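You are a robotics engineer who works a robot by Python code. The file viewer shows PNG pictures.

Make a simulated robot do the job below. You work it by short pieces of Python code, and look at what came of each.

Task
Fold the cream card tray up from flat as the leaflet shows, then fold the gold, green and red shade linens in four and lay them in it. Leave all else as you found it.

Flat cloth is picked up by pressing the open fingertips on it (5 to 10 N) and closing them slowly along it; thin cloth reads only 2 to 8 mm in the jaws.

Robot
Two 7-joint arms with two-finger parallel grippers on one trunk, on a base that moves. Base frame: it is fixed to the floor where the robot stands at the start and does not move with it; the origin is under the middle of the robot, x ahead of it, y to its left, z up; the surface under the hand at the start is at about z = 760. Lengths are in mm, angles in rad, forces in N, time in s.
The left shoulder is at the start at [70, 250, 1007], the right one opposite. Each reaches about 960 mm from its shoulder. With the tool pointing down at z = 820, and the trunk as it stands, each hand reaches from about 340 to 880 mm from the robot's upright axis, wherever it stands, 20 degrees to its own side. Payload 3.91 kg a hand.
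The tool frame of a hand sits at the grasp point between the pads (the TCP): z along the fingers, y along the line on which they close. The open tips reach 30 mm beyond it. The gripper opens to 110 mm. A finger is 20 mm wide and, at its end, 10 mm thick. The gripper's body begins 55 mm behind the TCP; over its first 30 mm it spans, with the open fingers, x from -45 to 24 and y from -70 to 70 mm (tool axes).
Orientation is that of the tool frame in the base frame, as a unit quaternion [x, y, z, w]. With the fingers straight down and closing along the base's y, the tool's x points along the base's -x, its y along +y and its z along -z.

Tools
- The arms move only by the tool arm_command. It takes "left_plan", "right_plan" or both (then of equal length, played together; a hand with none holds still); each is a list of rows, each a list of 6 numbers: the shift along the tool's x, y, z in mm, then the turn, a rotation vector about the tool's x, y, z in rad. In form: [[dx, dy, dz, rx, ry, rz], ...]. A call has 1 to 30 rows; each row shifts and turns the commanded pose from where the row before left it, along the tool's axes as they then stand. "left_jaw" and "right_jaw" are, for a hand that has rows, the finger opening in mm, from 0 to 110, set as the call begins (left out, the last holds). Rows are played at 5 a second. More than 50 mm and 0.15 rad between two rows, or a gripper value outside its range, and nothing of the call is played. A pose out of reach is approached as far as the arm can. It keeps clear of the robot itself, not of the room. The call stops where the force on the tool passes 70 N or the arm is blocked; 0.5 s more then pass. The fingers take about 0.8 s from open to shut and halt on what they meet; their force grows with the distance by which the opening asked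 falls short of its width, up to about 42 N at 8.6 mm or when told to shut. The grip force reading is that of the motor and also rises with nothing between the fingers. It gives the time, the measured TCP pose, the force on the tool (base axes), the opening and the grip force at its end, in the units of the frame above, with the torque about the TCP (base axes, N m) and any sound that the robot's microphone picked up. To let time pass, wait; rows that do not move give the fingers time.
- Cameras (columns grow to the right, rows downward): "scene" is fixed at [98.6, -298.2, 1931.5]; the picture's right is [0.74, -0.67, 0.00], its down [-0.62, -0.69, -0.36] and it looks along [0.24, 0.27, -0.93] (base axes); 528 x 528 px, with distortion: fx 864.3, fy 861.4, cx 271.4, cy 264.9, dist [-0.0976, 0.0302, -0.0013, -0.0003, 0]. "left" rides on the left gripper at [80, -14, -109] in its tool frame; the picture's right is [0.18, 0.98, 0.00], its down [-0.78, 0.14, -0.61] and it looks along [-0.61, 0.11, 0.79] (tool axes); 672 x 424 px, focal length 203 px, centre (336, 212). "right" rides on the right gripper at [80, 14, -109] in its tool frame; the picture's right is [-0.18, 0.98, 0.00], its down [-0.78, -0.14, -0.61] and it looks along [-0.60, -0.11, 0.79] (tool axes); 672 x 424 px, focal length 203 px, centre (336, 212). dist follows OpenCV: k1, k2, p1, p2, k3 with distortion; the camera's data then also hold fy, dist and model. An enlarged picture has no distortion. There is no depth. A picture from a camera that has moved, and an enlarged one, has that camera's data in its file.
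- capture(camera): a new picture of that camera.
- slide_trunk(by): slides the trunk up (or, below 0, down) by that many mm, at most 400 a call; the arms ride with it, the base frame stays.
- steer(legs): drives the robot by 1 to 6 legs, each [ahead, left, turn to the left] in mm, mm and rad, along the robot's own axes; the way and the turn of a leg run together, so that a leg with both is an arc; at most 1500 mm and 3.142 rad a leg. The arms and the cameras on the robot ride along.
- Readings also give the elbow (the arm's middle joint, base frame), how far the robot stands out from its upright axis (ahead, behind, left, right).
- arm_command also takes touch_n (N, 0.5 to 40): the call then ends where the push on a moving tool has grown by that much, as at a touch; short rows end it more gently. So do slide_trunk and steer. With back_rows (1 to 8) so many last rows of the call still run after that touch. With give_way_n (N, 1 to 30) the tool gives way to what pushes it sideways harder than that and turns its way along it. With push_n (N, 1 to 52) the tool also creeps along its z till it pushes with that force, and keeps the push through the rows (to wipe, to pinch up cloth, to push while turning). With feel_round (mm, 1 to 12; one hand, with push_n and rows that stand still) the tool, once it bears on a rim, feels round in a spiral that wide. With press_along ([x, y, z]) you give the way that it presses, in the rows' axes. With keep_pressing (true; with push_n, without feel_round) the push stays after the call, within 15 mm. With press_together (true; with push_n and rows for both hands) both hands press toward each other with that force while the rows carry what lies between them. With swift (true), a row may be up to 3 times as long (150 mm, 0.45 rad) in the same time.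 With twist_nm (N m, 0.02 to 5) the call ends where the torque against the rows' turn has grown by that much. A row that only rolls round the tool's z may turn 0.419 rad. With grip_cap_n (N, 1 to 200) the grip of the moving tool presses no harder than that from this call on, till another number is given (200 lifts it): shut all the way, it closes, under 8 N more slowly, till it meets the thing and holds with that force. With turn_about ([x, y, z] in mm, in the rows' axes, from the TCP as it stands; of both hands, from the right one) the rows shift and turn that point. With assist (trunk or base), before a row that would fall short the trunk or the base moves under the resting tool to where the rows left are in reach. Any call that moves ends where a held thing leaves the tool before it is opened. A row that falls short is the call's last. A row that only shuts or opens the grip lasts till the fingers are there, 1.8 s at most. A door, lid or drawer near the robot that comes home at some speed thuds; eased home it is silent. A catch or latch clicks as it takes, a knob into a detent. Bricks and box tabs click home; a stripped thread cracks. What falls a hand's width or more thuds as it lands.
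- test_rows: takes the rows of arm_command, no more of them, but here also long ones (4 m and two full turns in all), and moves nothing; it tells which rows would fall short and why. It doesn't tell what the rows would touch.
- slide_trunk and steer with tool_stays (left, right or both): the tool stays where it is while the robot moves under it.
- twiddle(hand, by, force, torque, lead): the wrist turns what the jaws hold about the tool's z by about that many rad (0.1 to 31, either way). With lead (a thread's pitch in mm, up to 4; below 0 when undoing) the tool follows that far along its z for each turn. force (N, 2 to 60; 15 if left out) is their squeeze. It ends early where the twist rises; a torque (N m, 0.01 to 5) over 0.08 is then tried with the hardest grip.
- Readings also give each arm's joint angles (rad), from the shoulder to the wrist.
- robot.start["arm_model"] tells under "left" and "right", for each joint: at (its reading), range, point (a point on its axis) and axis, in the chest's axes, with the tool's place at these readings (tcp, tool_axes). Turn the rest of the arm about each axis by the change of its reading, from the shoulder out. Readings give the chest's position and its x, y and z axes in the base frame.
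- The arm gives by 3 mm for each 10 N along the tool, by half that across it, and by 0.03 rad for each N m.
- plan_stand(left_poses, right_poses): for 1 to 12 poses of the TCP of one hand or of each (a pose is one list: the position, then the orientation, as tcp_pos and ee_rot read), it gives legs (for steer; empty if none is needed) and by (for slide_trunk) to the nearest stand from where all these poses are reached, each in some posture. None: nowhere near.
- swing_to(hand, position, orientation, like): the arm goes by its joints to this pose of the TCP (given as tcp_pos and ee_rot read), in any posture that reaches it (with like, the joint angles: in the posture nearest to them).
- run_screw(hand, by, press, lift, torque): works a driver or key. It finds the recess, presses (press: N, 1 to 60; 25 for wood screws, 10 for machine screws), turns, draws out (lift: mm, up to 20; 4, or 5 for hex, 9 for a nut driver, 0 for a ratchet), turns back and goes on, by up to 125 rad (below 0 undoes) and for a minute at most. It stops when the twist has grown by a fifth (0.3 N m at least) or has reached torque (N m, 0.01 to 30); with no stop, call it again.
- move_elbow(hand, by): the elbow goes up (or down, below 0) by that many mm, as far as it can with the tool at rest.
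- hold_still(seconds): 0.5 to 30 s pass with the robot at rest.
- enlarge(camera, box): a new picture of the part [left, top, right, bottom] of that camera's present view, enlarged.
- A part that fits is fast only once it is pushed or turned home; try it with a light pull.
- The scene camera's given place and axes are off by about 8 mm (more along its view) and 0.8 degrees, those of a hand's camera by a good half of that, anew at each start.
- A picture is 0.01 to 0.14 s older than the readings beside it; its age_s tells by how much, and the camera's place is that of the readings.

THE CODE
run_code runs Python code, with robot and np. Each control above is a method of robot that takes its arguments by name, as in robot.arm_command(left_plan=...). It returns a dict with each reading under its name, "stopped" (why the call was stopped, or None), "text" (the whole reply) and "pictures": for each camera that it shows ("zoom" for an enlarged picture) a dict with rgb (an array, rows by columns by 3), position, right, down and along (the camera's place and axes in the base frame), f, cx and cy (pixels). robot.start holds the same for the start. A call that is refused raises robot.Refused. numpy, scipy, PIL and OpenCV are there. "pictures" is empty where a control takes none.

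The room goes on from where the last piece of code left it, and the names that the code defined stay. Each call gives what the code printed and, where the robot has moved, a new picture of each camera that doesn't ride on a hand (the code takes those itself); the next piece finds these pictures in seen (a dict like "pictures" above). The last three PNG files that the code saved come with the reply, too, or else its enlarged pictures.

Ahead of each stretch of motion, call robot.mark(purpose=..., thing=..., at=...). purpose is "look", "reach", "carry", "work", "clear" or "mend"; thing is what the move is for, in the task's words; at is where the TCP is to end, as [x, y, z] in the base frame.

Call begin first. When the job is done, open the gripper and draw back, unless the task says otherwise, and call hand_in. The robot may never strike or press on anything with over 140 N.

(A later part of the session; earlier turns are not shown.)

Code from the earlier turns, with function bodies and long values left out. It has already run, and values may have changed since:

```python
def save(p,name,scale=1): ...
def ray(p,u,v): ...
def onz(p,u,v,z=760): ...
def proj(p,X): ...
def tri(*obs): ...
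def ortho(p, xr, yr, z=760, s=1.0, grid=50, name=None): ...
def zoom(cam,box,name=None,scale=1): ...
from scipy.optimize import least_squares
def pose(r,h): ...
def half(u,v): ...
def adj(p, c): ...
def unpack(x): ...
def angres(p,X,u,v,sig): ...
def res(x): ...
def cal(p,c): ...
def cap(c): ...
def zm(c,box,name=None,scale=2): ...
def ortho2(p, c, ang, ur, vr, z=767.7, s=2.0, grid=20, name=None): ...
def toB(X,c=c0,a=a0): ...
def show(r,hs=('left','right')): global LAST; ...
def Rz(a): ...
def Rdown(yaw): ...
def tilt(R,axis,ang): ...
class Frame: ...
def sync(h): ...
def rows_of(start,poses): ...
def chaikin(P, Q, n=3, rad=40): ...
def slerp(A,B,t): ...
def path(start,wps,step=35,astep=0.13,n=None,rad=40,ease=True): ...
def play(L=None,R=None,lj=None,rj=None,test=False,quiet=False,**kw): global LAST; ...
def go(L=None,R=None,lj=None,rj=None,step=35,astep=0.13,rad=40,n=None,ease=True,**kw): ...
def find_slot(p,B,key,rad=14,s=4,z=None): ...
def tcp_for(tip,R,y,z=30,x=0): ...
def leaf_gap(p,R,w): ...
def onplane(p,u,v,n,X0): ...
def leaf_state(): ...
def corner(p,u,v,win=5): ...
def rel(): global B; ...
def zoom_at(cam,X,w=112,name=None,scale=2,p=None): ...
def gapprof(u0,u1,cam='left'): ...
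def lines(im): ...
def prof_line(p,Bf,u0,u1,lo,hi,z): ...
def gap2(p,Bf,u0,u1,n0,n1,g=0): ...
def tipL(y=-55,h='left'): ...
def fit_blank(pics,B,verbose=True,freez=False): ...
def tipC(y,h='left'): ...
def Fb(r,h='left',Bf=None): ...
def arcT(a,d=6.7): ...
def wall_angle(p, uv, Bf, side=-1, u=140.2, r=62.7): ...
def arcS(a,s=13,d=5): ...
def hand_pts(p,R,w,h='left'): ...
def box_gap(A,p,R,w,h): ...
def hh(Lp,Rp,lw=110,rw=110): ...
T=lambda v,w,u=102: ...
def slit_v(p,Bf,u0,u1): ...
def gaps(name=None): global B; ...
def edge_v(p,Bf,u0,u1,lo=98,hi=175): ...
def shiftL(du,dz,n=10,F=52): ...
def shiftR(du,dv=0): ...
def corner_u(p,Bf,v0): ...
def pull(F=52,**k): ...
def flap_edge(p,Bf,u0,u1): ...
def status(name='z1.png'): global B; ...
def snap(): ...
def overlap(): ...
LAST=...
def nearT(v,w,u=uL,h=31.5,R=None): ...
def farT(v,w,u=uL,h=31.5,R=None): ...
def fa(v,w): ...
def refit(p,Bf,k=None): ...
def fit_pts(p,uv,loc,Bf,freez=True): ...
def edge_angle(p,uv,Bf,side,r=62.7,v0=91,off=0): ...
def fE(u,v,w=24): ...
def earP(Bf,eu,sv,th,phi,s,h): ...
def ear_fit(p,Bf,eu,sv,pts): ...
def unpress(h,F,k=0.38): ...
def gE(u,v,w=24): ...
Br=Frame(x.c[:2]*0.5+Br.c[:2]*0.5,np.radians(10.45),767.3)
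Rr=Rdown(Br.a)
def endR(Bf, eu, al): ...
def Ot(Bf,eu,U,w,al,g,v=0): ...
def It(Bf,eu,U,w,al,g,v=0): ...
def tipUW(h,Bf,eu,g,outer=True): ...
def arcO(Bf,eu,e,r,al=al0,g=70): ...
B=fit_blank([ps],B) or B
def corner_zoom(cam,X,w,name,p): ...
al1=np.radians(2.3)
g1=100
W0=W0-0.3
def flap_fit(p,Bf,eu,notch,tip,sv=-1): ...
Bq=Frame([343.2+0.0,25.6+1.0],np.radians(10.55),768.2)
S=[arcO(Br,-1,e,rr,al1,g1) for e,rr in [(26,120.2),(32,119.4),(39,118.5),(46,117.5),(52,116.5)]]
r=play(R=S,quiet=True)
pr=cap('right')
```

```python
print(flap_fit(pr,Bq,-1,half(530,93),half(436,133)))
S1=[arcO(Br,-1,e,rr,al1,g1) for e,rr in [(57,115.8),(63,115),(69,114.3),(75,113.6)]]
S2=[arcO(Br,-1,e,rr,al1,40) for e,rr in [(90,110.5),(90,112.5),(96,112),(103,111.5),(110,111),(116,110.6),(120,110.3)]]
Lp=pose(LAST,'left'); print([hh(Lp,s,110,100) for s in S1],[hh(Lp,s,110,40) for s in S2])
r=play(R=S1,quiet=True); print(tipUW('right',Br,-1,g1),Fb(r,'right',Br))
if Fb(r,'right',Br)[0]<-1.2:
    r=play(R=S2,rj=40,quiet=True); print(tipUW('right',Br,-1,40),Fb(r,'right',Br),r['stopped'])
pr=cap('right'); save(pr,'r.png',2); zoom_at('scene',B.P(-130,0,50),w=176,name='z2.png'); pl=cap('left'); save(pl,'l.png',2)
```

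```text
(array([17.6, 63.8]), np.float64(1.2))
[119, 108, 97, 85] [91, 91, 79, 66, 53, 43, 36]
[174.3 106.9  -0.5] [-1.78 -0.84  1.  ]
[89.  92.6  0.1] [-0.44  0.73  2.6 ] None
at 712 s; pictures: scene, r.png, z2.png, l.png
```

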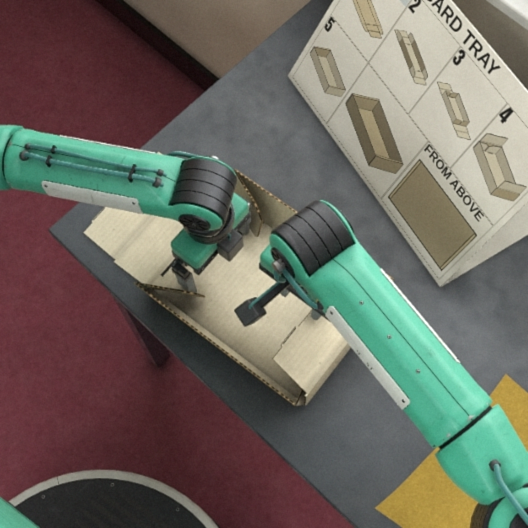

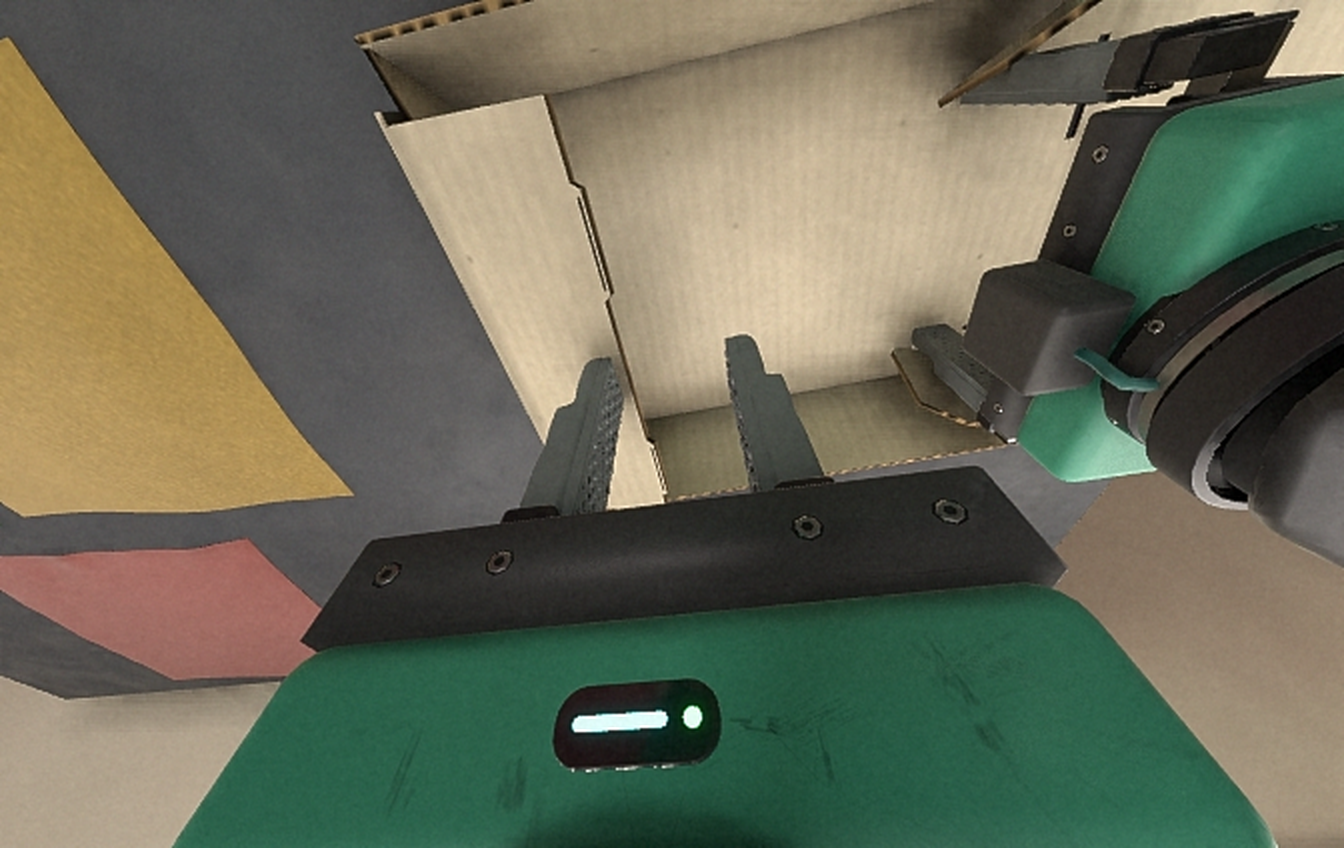

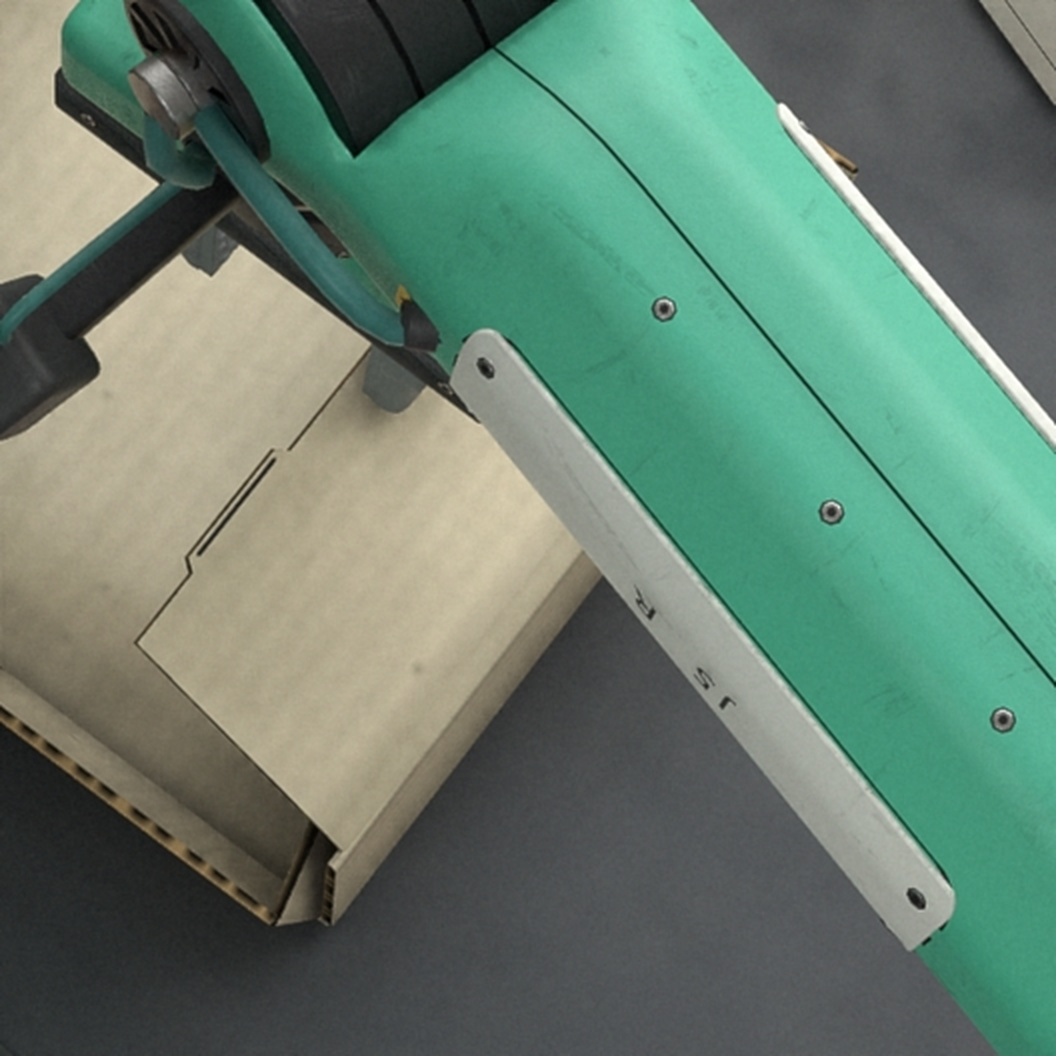

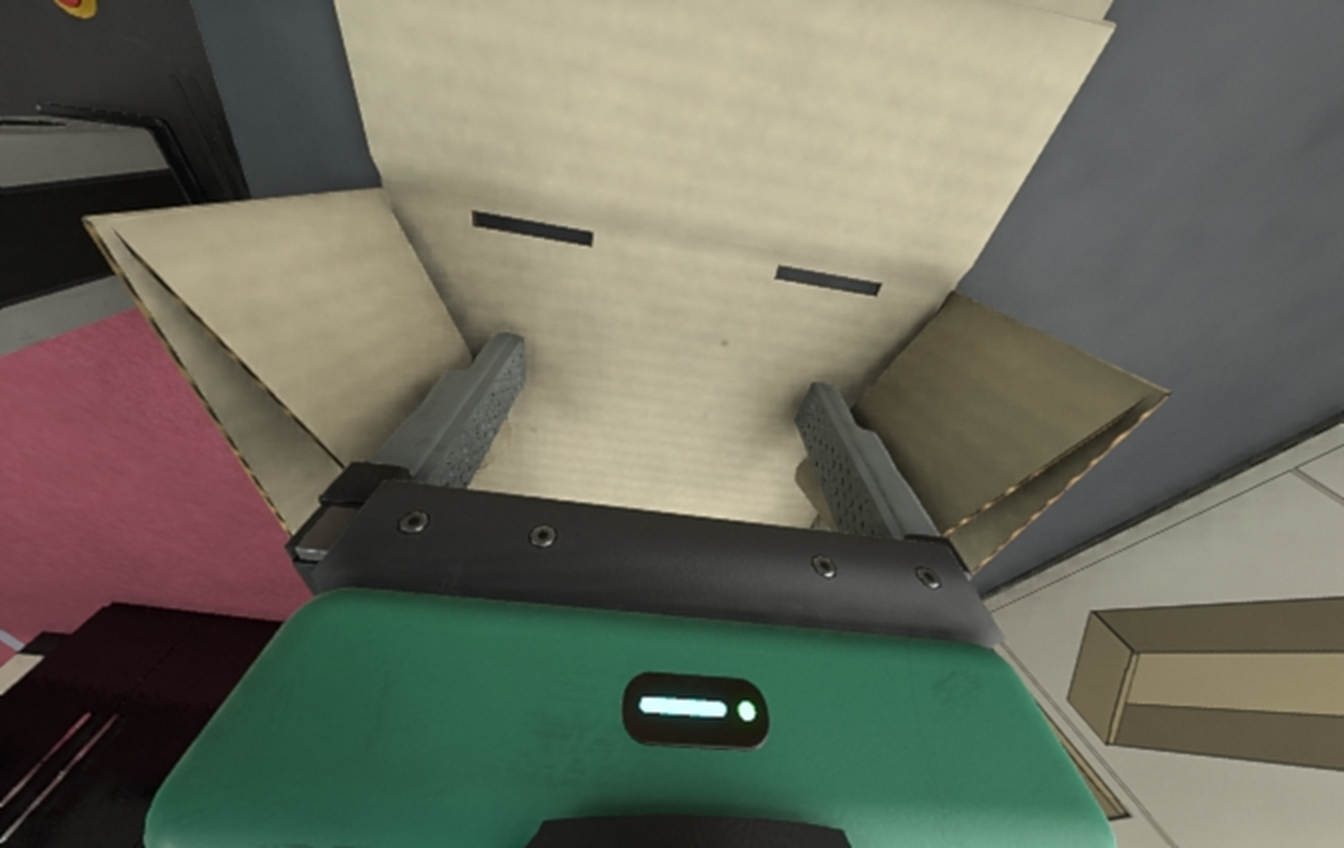

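```python
print(flap_fit(pr,Bq,-1,half(376,115),half(545,96)))
S=[arcO(Br,-1,e,rr,al1,40) for e,rr in [(115,110.8),(105,112),(94,114),(84,117),(78,122)]]
hold=[(Br.P(-135,0,158),Rr),(Br.P(-92,0,140),Rr),(Br.P(-90,0,70),Rr),(Br.P(-90,0,33),Rr)]
print([hh(pose(LAST,'left'),s,110,40) for s in hold])
robot.mark(purpose='reach',thing='cream card tray',at=list(hold[-1][0]))
r=go(R=S+hold,step=24,rad=14); 
pr=cap('right'); save(pr,'r.png',2)
robot.mark(purpose='work',thing='cream card tray',at=list(Br.P(-90,0,29)))
r=robot.arm_command(right_plan=[[0]*6]*4,push_n=36,keep_pressing=True); show(r)
```

```text
(array([89.7, 67.9]), np.float64(0.9))
[98, 55, 53, 53]
t 714.6 stopped None
  right pos [359.8, -59.3, 798.6] F [1.4, 2.6, -1.1] T [0.04, -0.02, 0.1] w 40.3 gf 0.0 q [1.58, 0.501, -1.634, 1.756, -1.576, 1.524, -1.826]
  {'left_still pressing with': 36, "right joints allow a turn about the tool's z of": [4.712, -1.047]}
  err right [ 0.22  1.74 -1.7 ] 0.01
t 715.6 stopped None
  left pos [329.3, 110.1, 792.0] F [-0.7, 2.6, 35.9] T [0.0, 0.55, 0.05] w 109.5 gf 0.0 q [1.433, 0.508, -1.466, 1.719, 1.463, -1.628, -0.431]
  right pos [359.1, -59.0, 795.7] F [-1.3, -0.6, 34.7] T [-0.3, 0.09, 0.05] w 40.3 gf 0.0 q [1.569, 0.503, -1.634, 1.754, -1.59, 1.511, -1.827]
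  {'left_mean force': [-1.24, 2.04, 33.33], 'left_still pressing with': 36, 'right_mean force': [-0.78, 0.66, 16.57], 'right_still pressing with': 36, "right joints allow a turn about the tool's z of": [4.887, -1.047]}
at 716 s; pictures: scene, r.png
```

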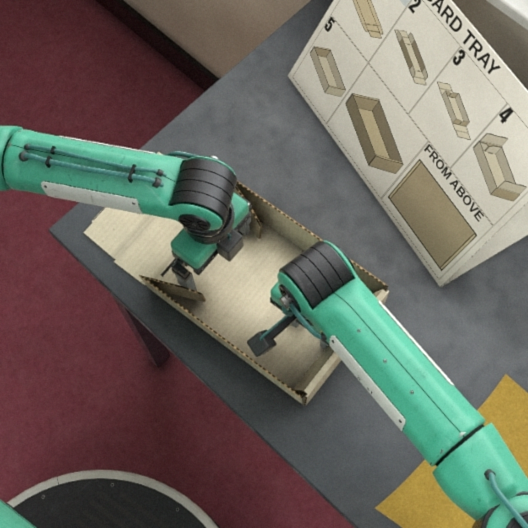

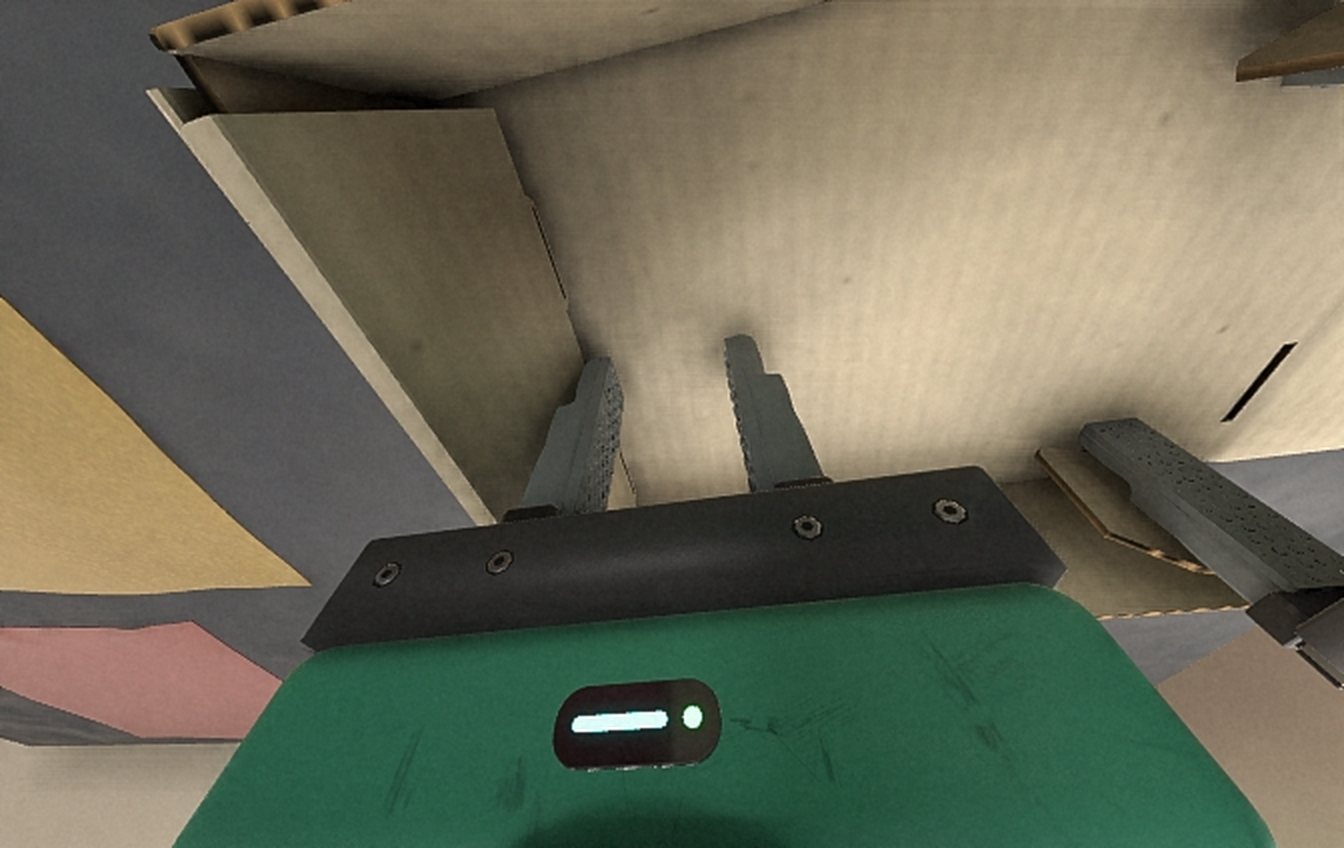

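```python
pr=cap('right'); save(pr,'r.png',2)
zoom_at('right',Br.P(-122,-35,0),w=140,name='z.png',p=pr)
zoom_at('scene',B.P(-130,-50,40),w=110,name='z2.png')
print(flap_fit(pr,Bq,-1,half(147,91),half(495,110)), wall_angle(pr,half(160,52),Bq,-1,u=-140.2))
```

```text
(array([ 93.1, 159.7]), np.float64(1.2)) (np.float64(86.5), np.float64(11.7))
at 716 s; pictures: r.png, z.png, z2.png
```

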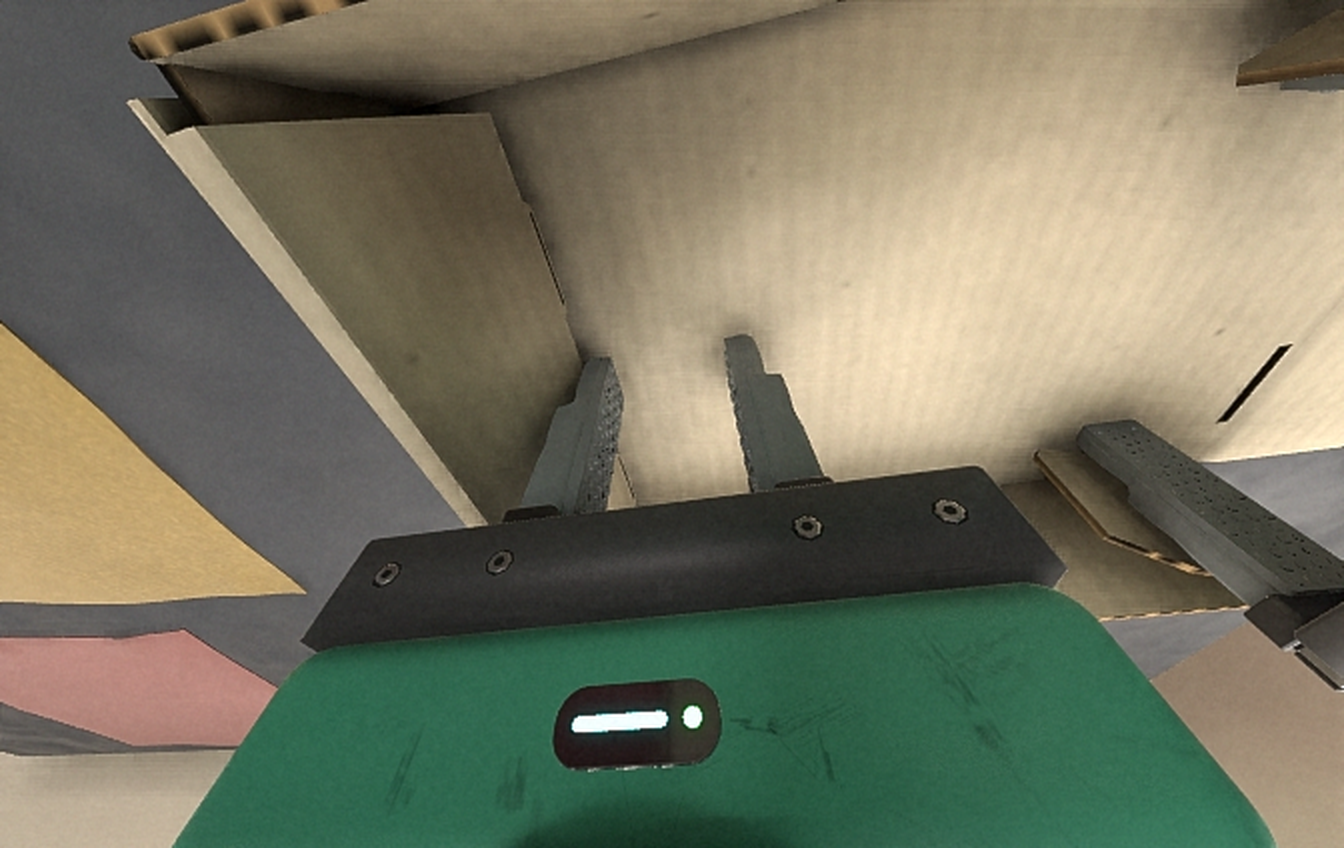

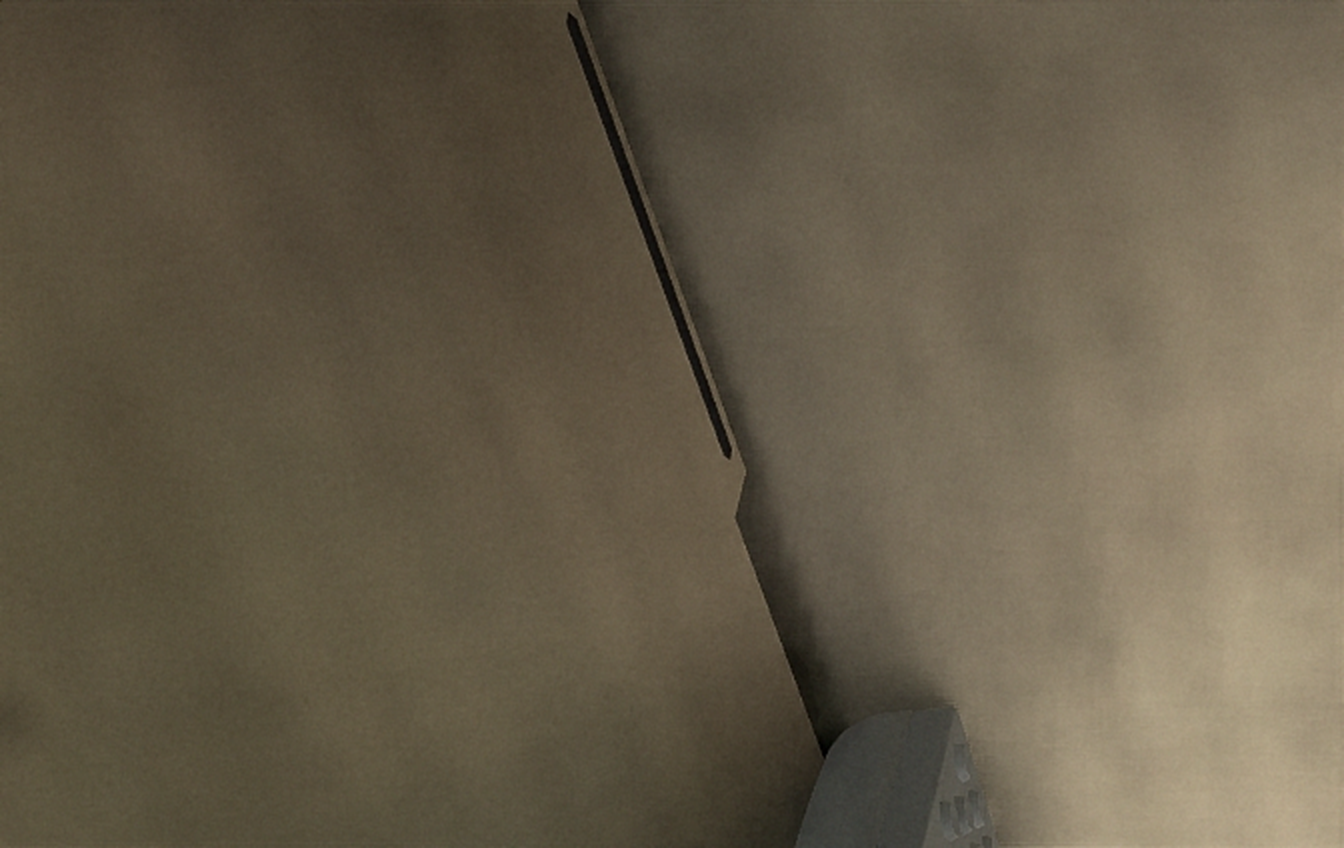

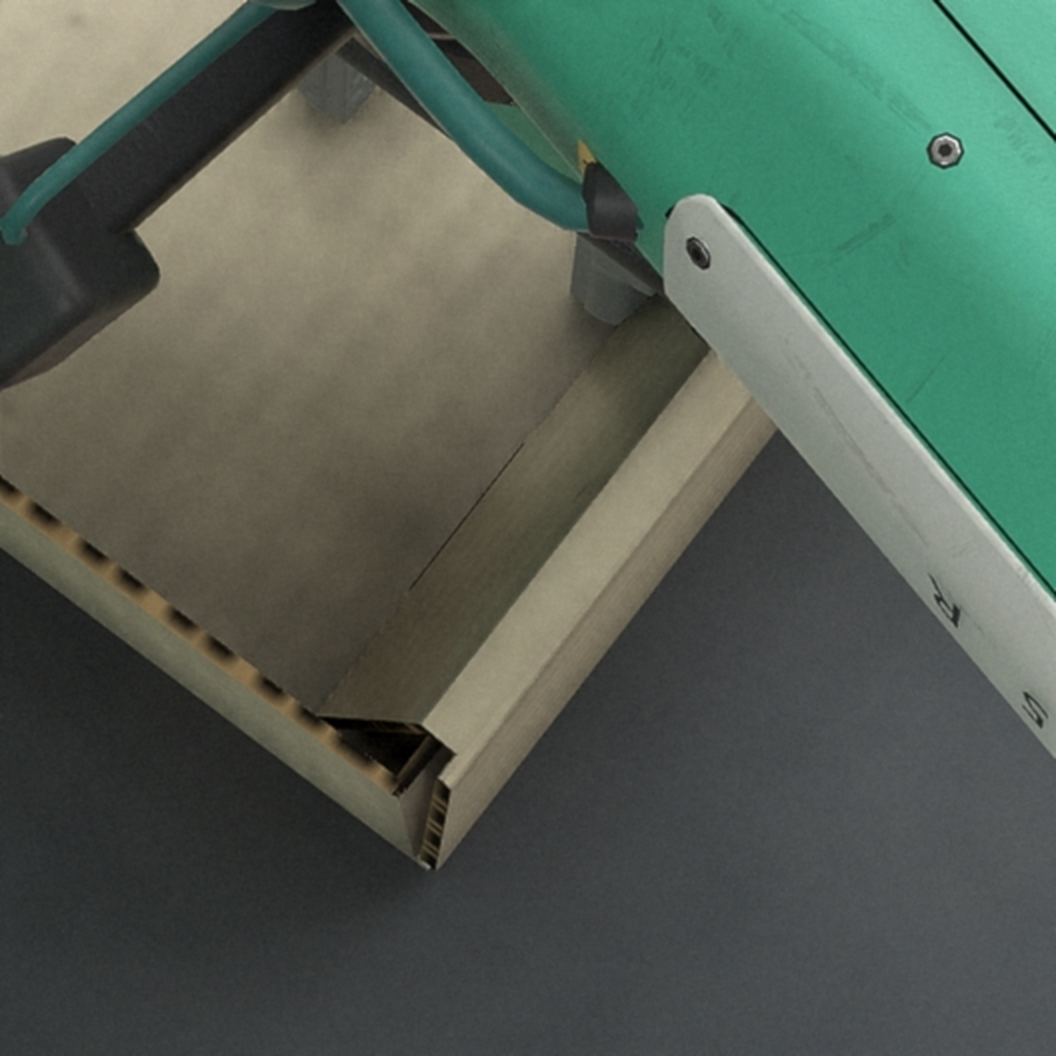

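```python
alm=np.radians(-22)
Lp=pose(LAST,'left')
S=[Ot(Br,-1,108,4,alm*0.3,0),Ot(Br,-1,110,4.5,alm*0.6,0),Ot(Br,-1,113,5,alm*0.85,0),Ot(Br,-1,116,5.2,alm,0)]
F=Ot(Br,-1,136,5.2,alm,0)
print([hh(Lp,s,110,0) for s in S+[F]], (endR(Br,-1,alm)@[0,0,-1])@Br.u)
unpress('right',35,0.51)
t=go(R=[(Br.P(-89,0,32),Rr)]+S+[F],rad=0,test=True)
robot.mark(purpose='work',thing='cream card tray',at=list(F[0]))
r=go(R=[(Br.P(-88.5,0,31.5),Rr)],step=12,rad=0,ease=False); sync('right'); print(tipUW('right',Br,-1,40),Fb(r,'right',Br))
r=play(R=S,rj=0); print(tipUW('right',Br,-1,0),Fb(r,'right',Br))
pr=cap('right'); save(pr,'r.png',2)
```

```text
[52, 40, 32, 28, 48] 0.37460659341591207
every row is in reach
t 716.5 stopped None
  right pos [359.2, -59.7, 799.1] F [-0.8, 2.5, -3.0] T [0.13, 0.08, 0.02] w 40.2 gf 0.1 q [1.574, 0.508, -1.625, 1.761, -1.576, 1.518, -1.827]
  {'left_still pressing with': 36, "right joints allow a turn about the tool's z of": [4.712, -1.047]}
  err right [-0.11 -0.13  0.3 ] 0.004
[109.6   1.8  -0.3] [ 2.6  -0.33 -3.  ]
t 717.8 stopped None
  right pos [362.0, -72.0, 799.5] F [-1.6, 10.2, -8.3] T [0.47, 0.21, 0.1] w 0.0 gf 30.2 q [1.672, 0.356, -1.787, 1.674, -1.571, 1.749, -1.778]
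  {'left_still pressing with': 36, "right joints allow a turn about the tool's z of": [4.712, -1.222]}
  err right [-0.09  2.65 -0.44] 0.0085
[113.2   4.7   0.4] [10.32  0.28 -8.3 ]
at 718 s; pictures: scene, r.png
```

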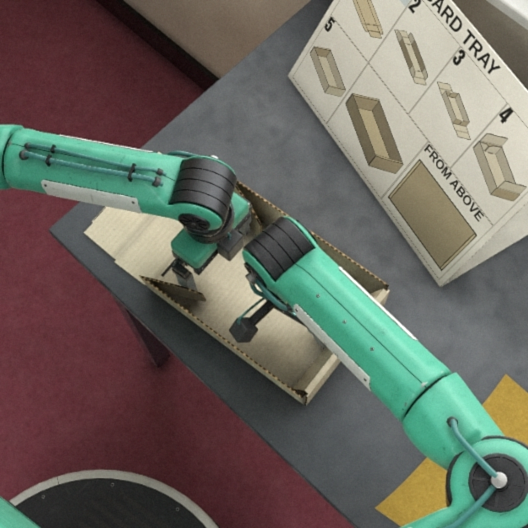

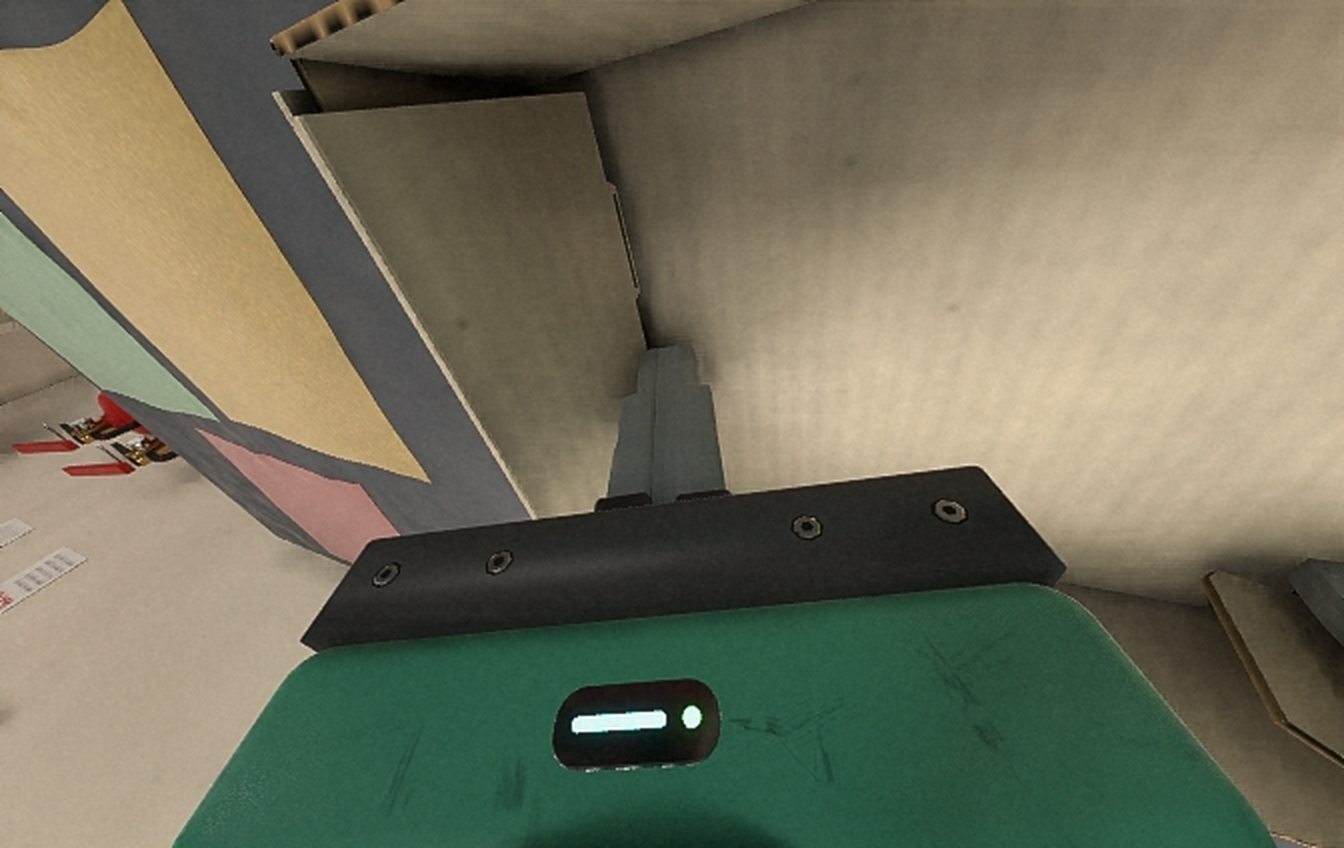

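```python
zoom_at('right',Br.P(-121,-25,3),w=112,name='z.png',p=pr)
zm('right',[125,10,237,80],'z1.png',2)
zoom_at('scene',B.P(-135,-80,45),w=88,name='z2.png')
print(flap_fit(pr,Bq,-1,half(274,93),half(584,93)))
r=robot.hold_still(seconds=0.5); print(Fb(r,'right',Br),r['right_mean force'],r['right_wrist_torque'])
```

```text
(array([ 89. , 159.9]), np.float64(2.5))
[10.13  0.75 -8.4 ] [-1.35, 10.15, -8.43] [0.43, 0.21, 0.06]
at 718 s; pictures: scene, z.png, z1.png, z2.png
```

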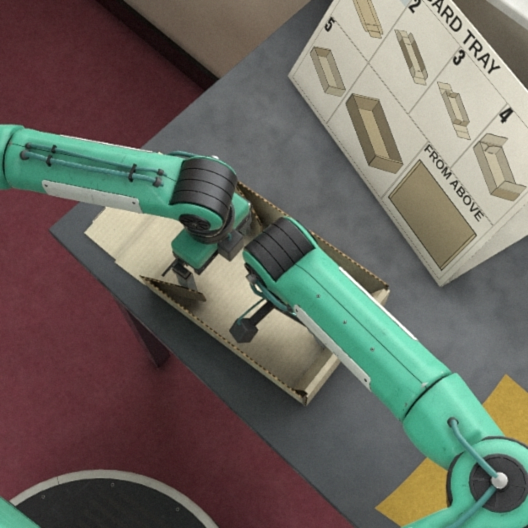

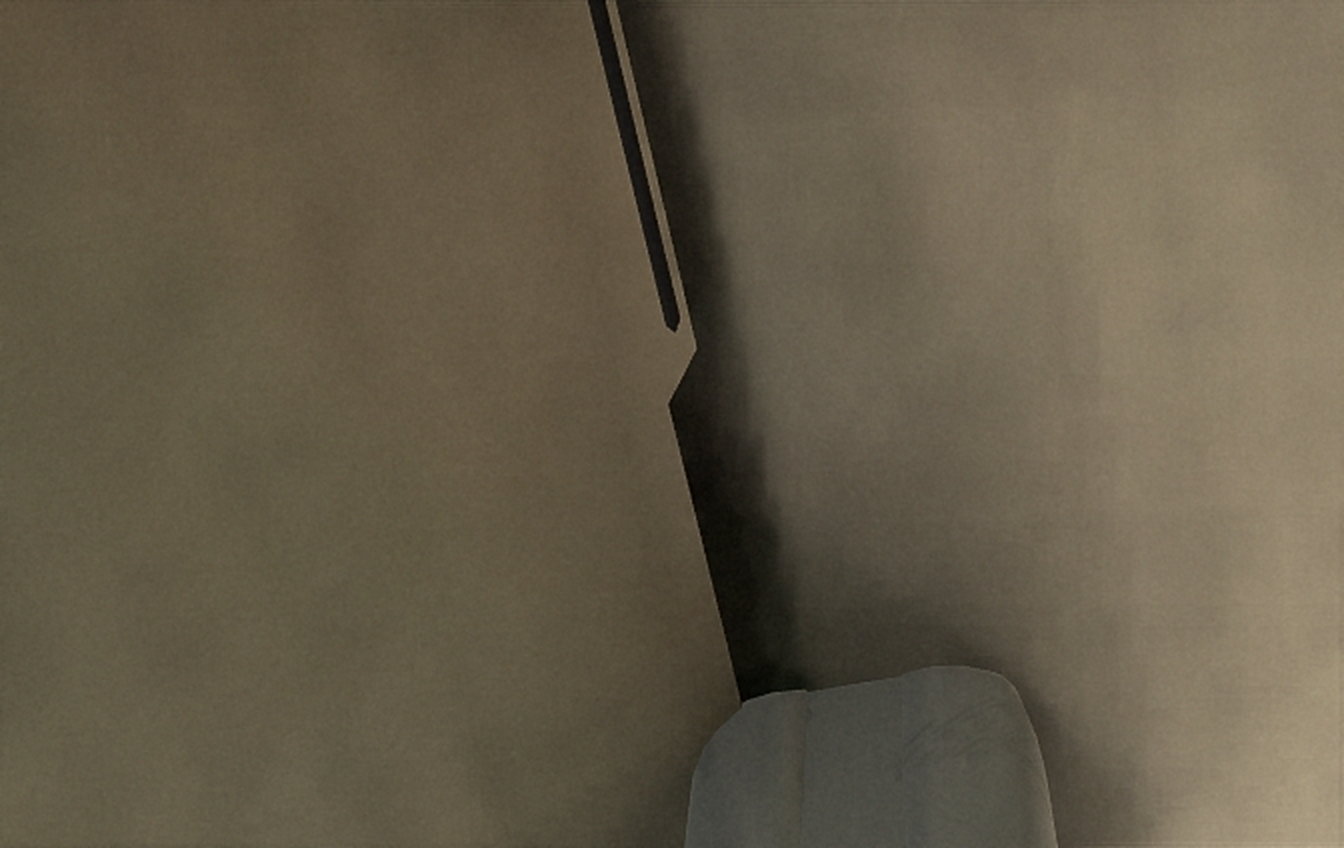

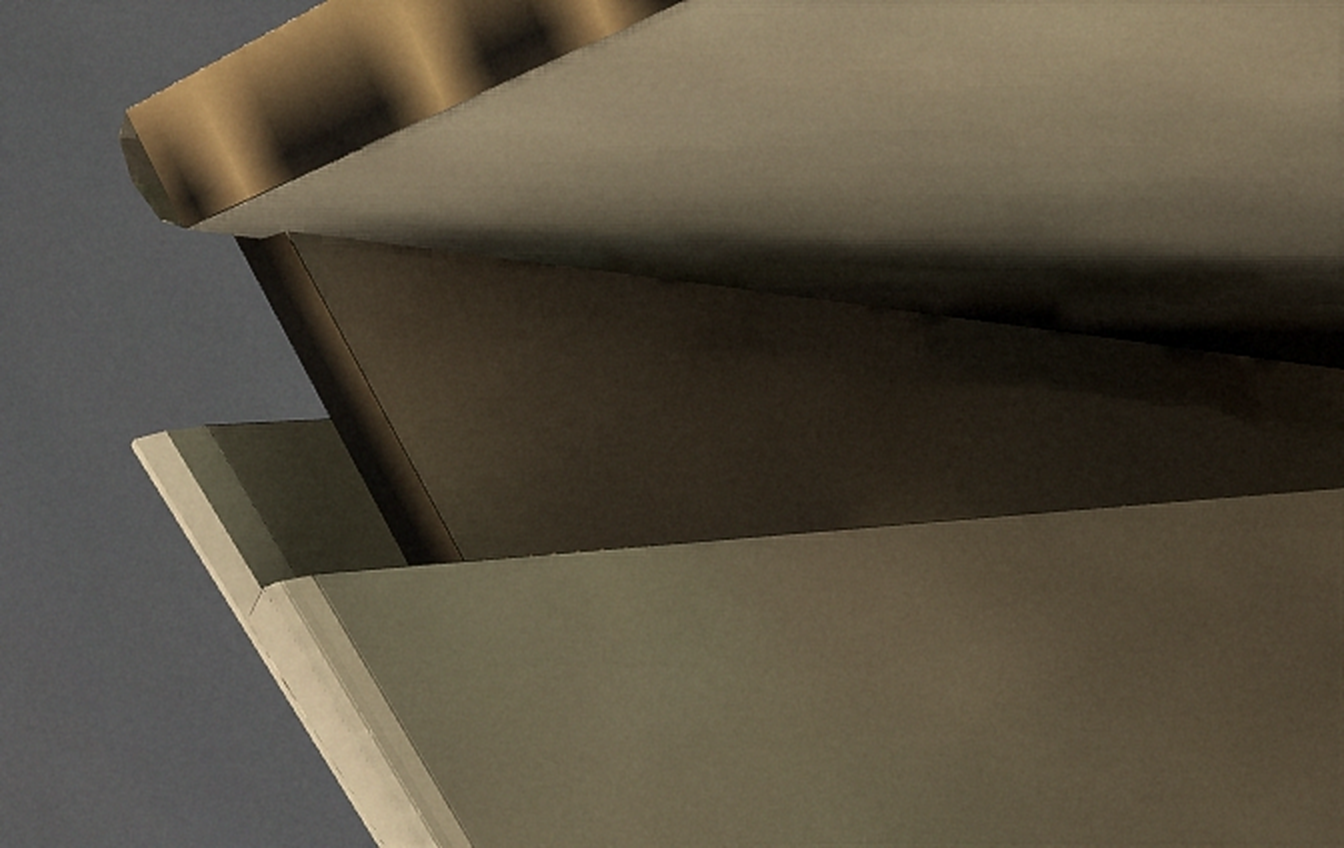

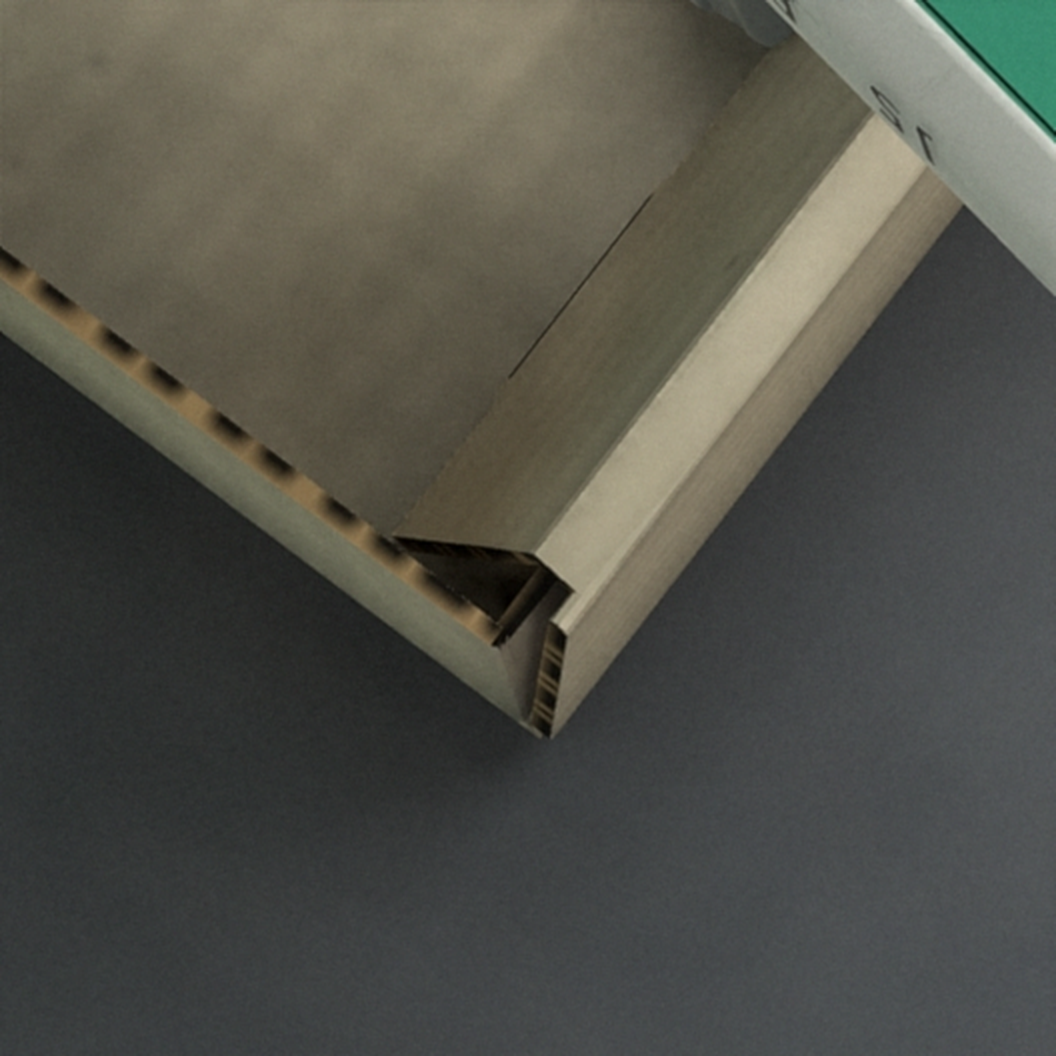

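```python
S=[Ot(Br,-1,112,6,alm,0),Ot(Br,-1,111.5,11,alm,0),Ot(Br,-1,113,16,alm,0),Ot(Br,-1,115,19,alm,0)]
r=play(R=S,quiet=True); print(tipUW('right',Br,-1,0),Fb(r,'right',Br))
S=[Ot(Br,-1,118,17.5,alm,0),Ot(Br,-1,121,16,alm,0),Ot(Br,-1,124,15,alm,0)]
r=play(R=S); print(tipUW('right',Br,-1,0),Fb(r,'right',Br))
pr=cap('right'); save(pr,'r.png',2); zoom_at('right',Br.P(-127,-35,3),w=112,name='z.png',p=pr); zoom_at('scene',B.P(-135,-80,45),w=88,name='z2.png')
```

```text
[114.6  16.1  -0.2] [  6.54  -0.73 -10.6 ]
t 720.4 stopped None
  right pos [364.1, -83.1, 810.3] F [0.5, 3.7, -3.0] T [0.13, 0.02, 0.04] w 0.0 gf 30.6 q [1.689, 0.38, -1.782, 1.695, -1.569, 1.763, -1.785]
  {'left_still pressing with': 36, "right joints allow a turn about the tool's z of": [4.712, -1.222]}
  err right [ 0.56 -0.59  0.56] 0.0082
[124.6  15.5   0.6] [ 3.55  1.16 -3.  ]
at 720 s; pictures: scene, r.png, z.png, z2.png
```

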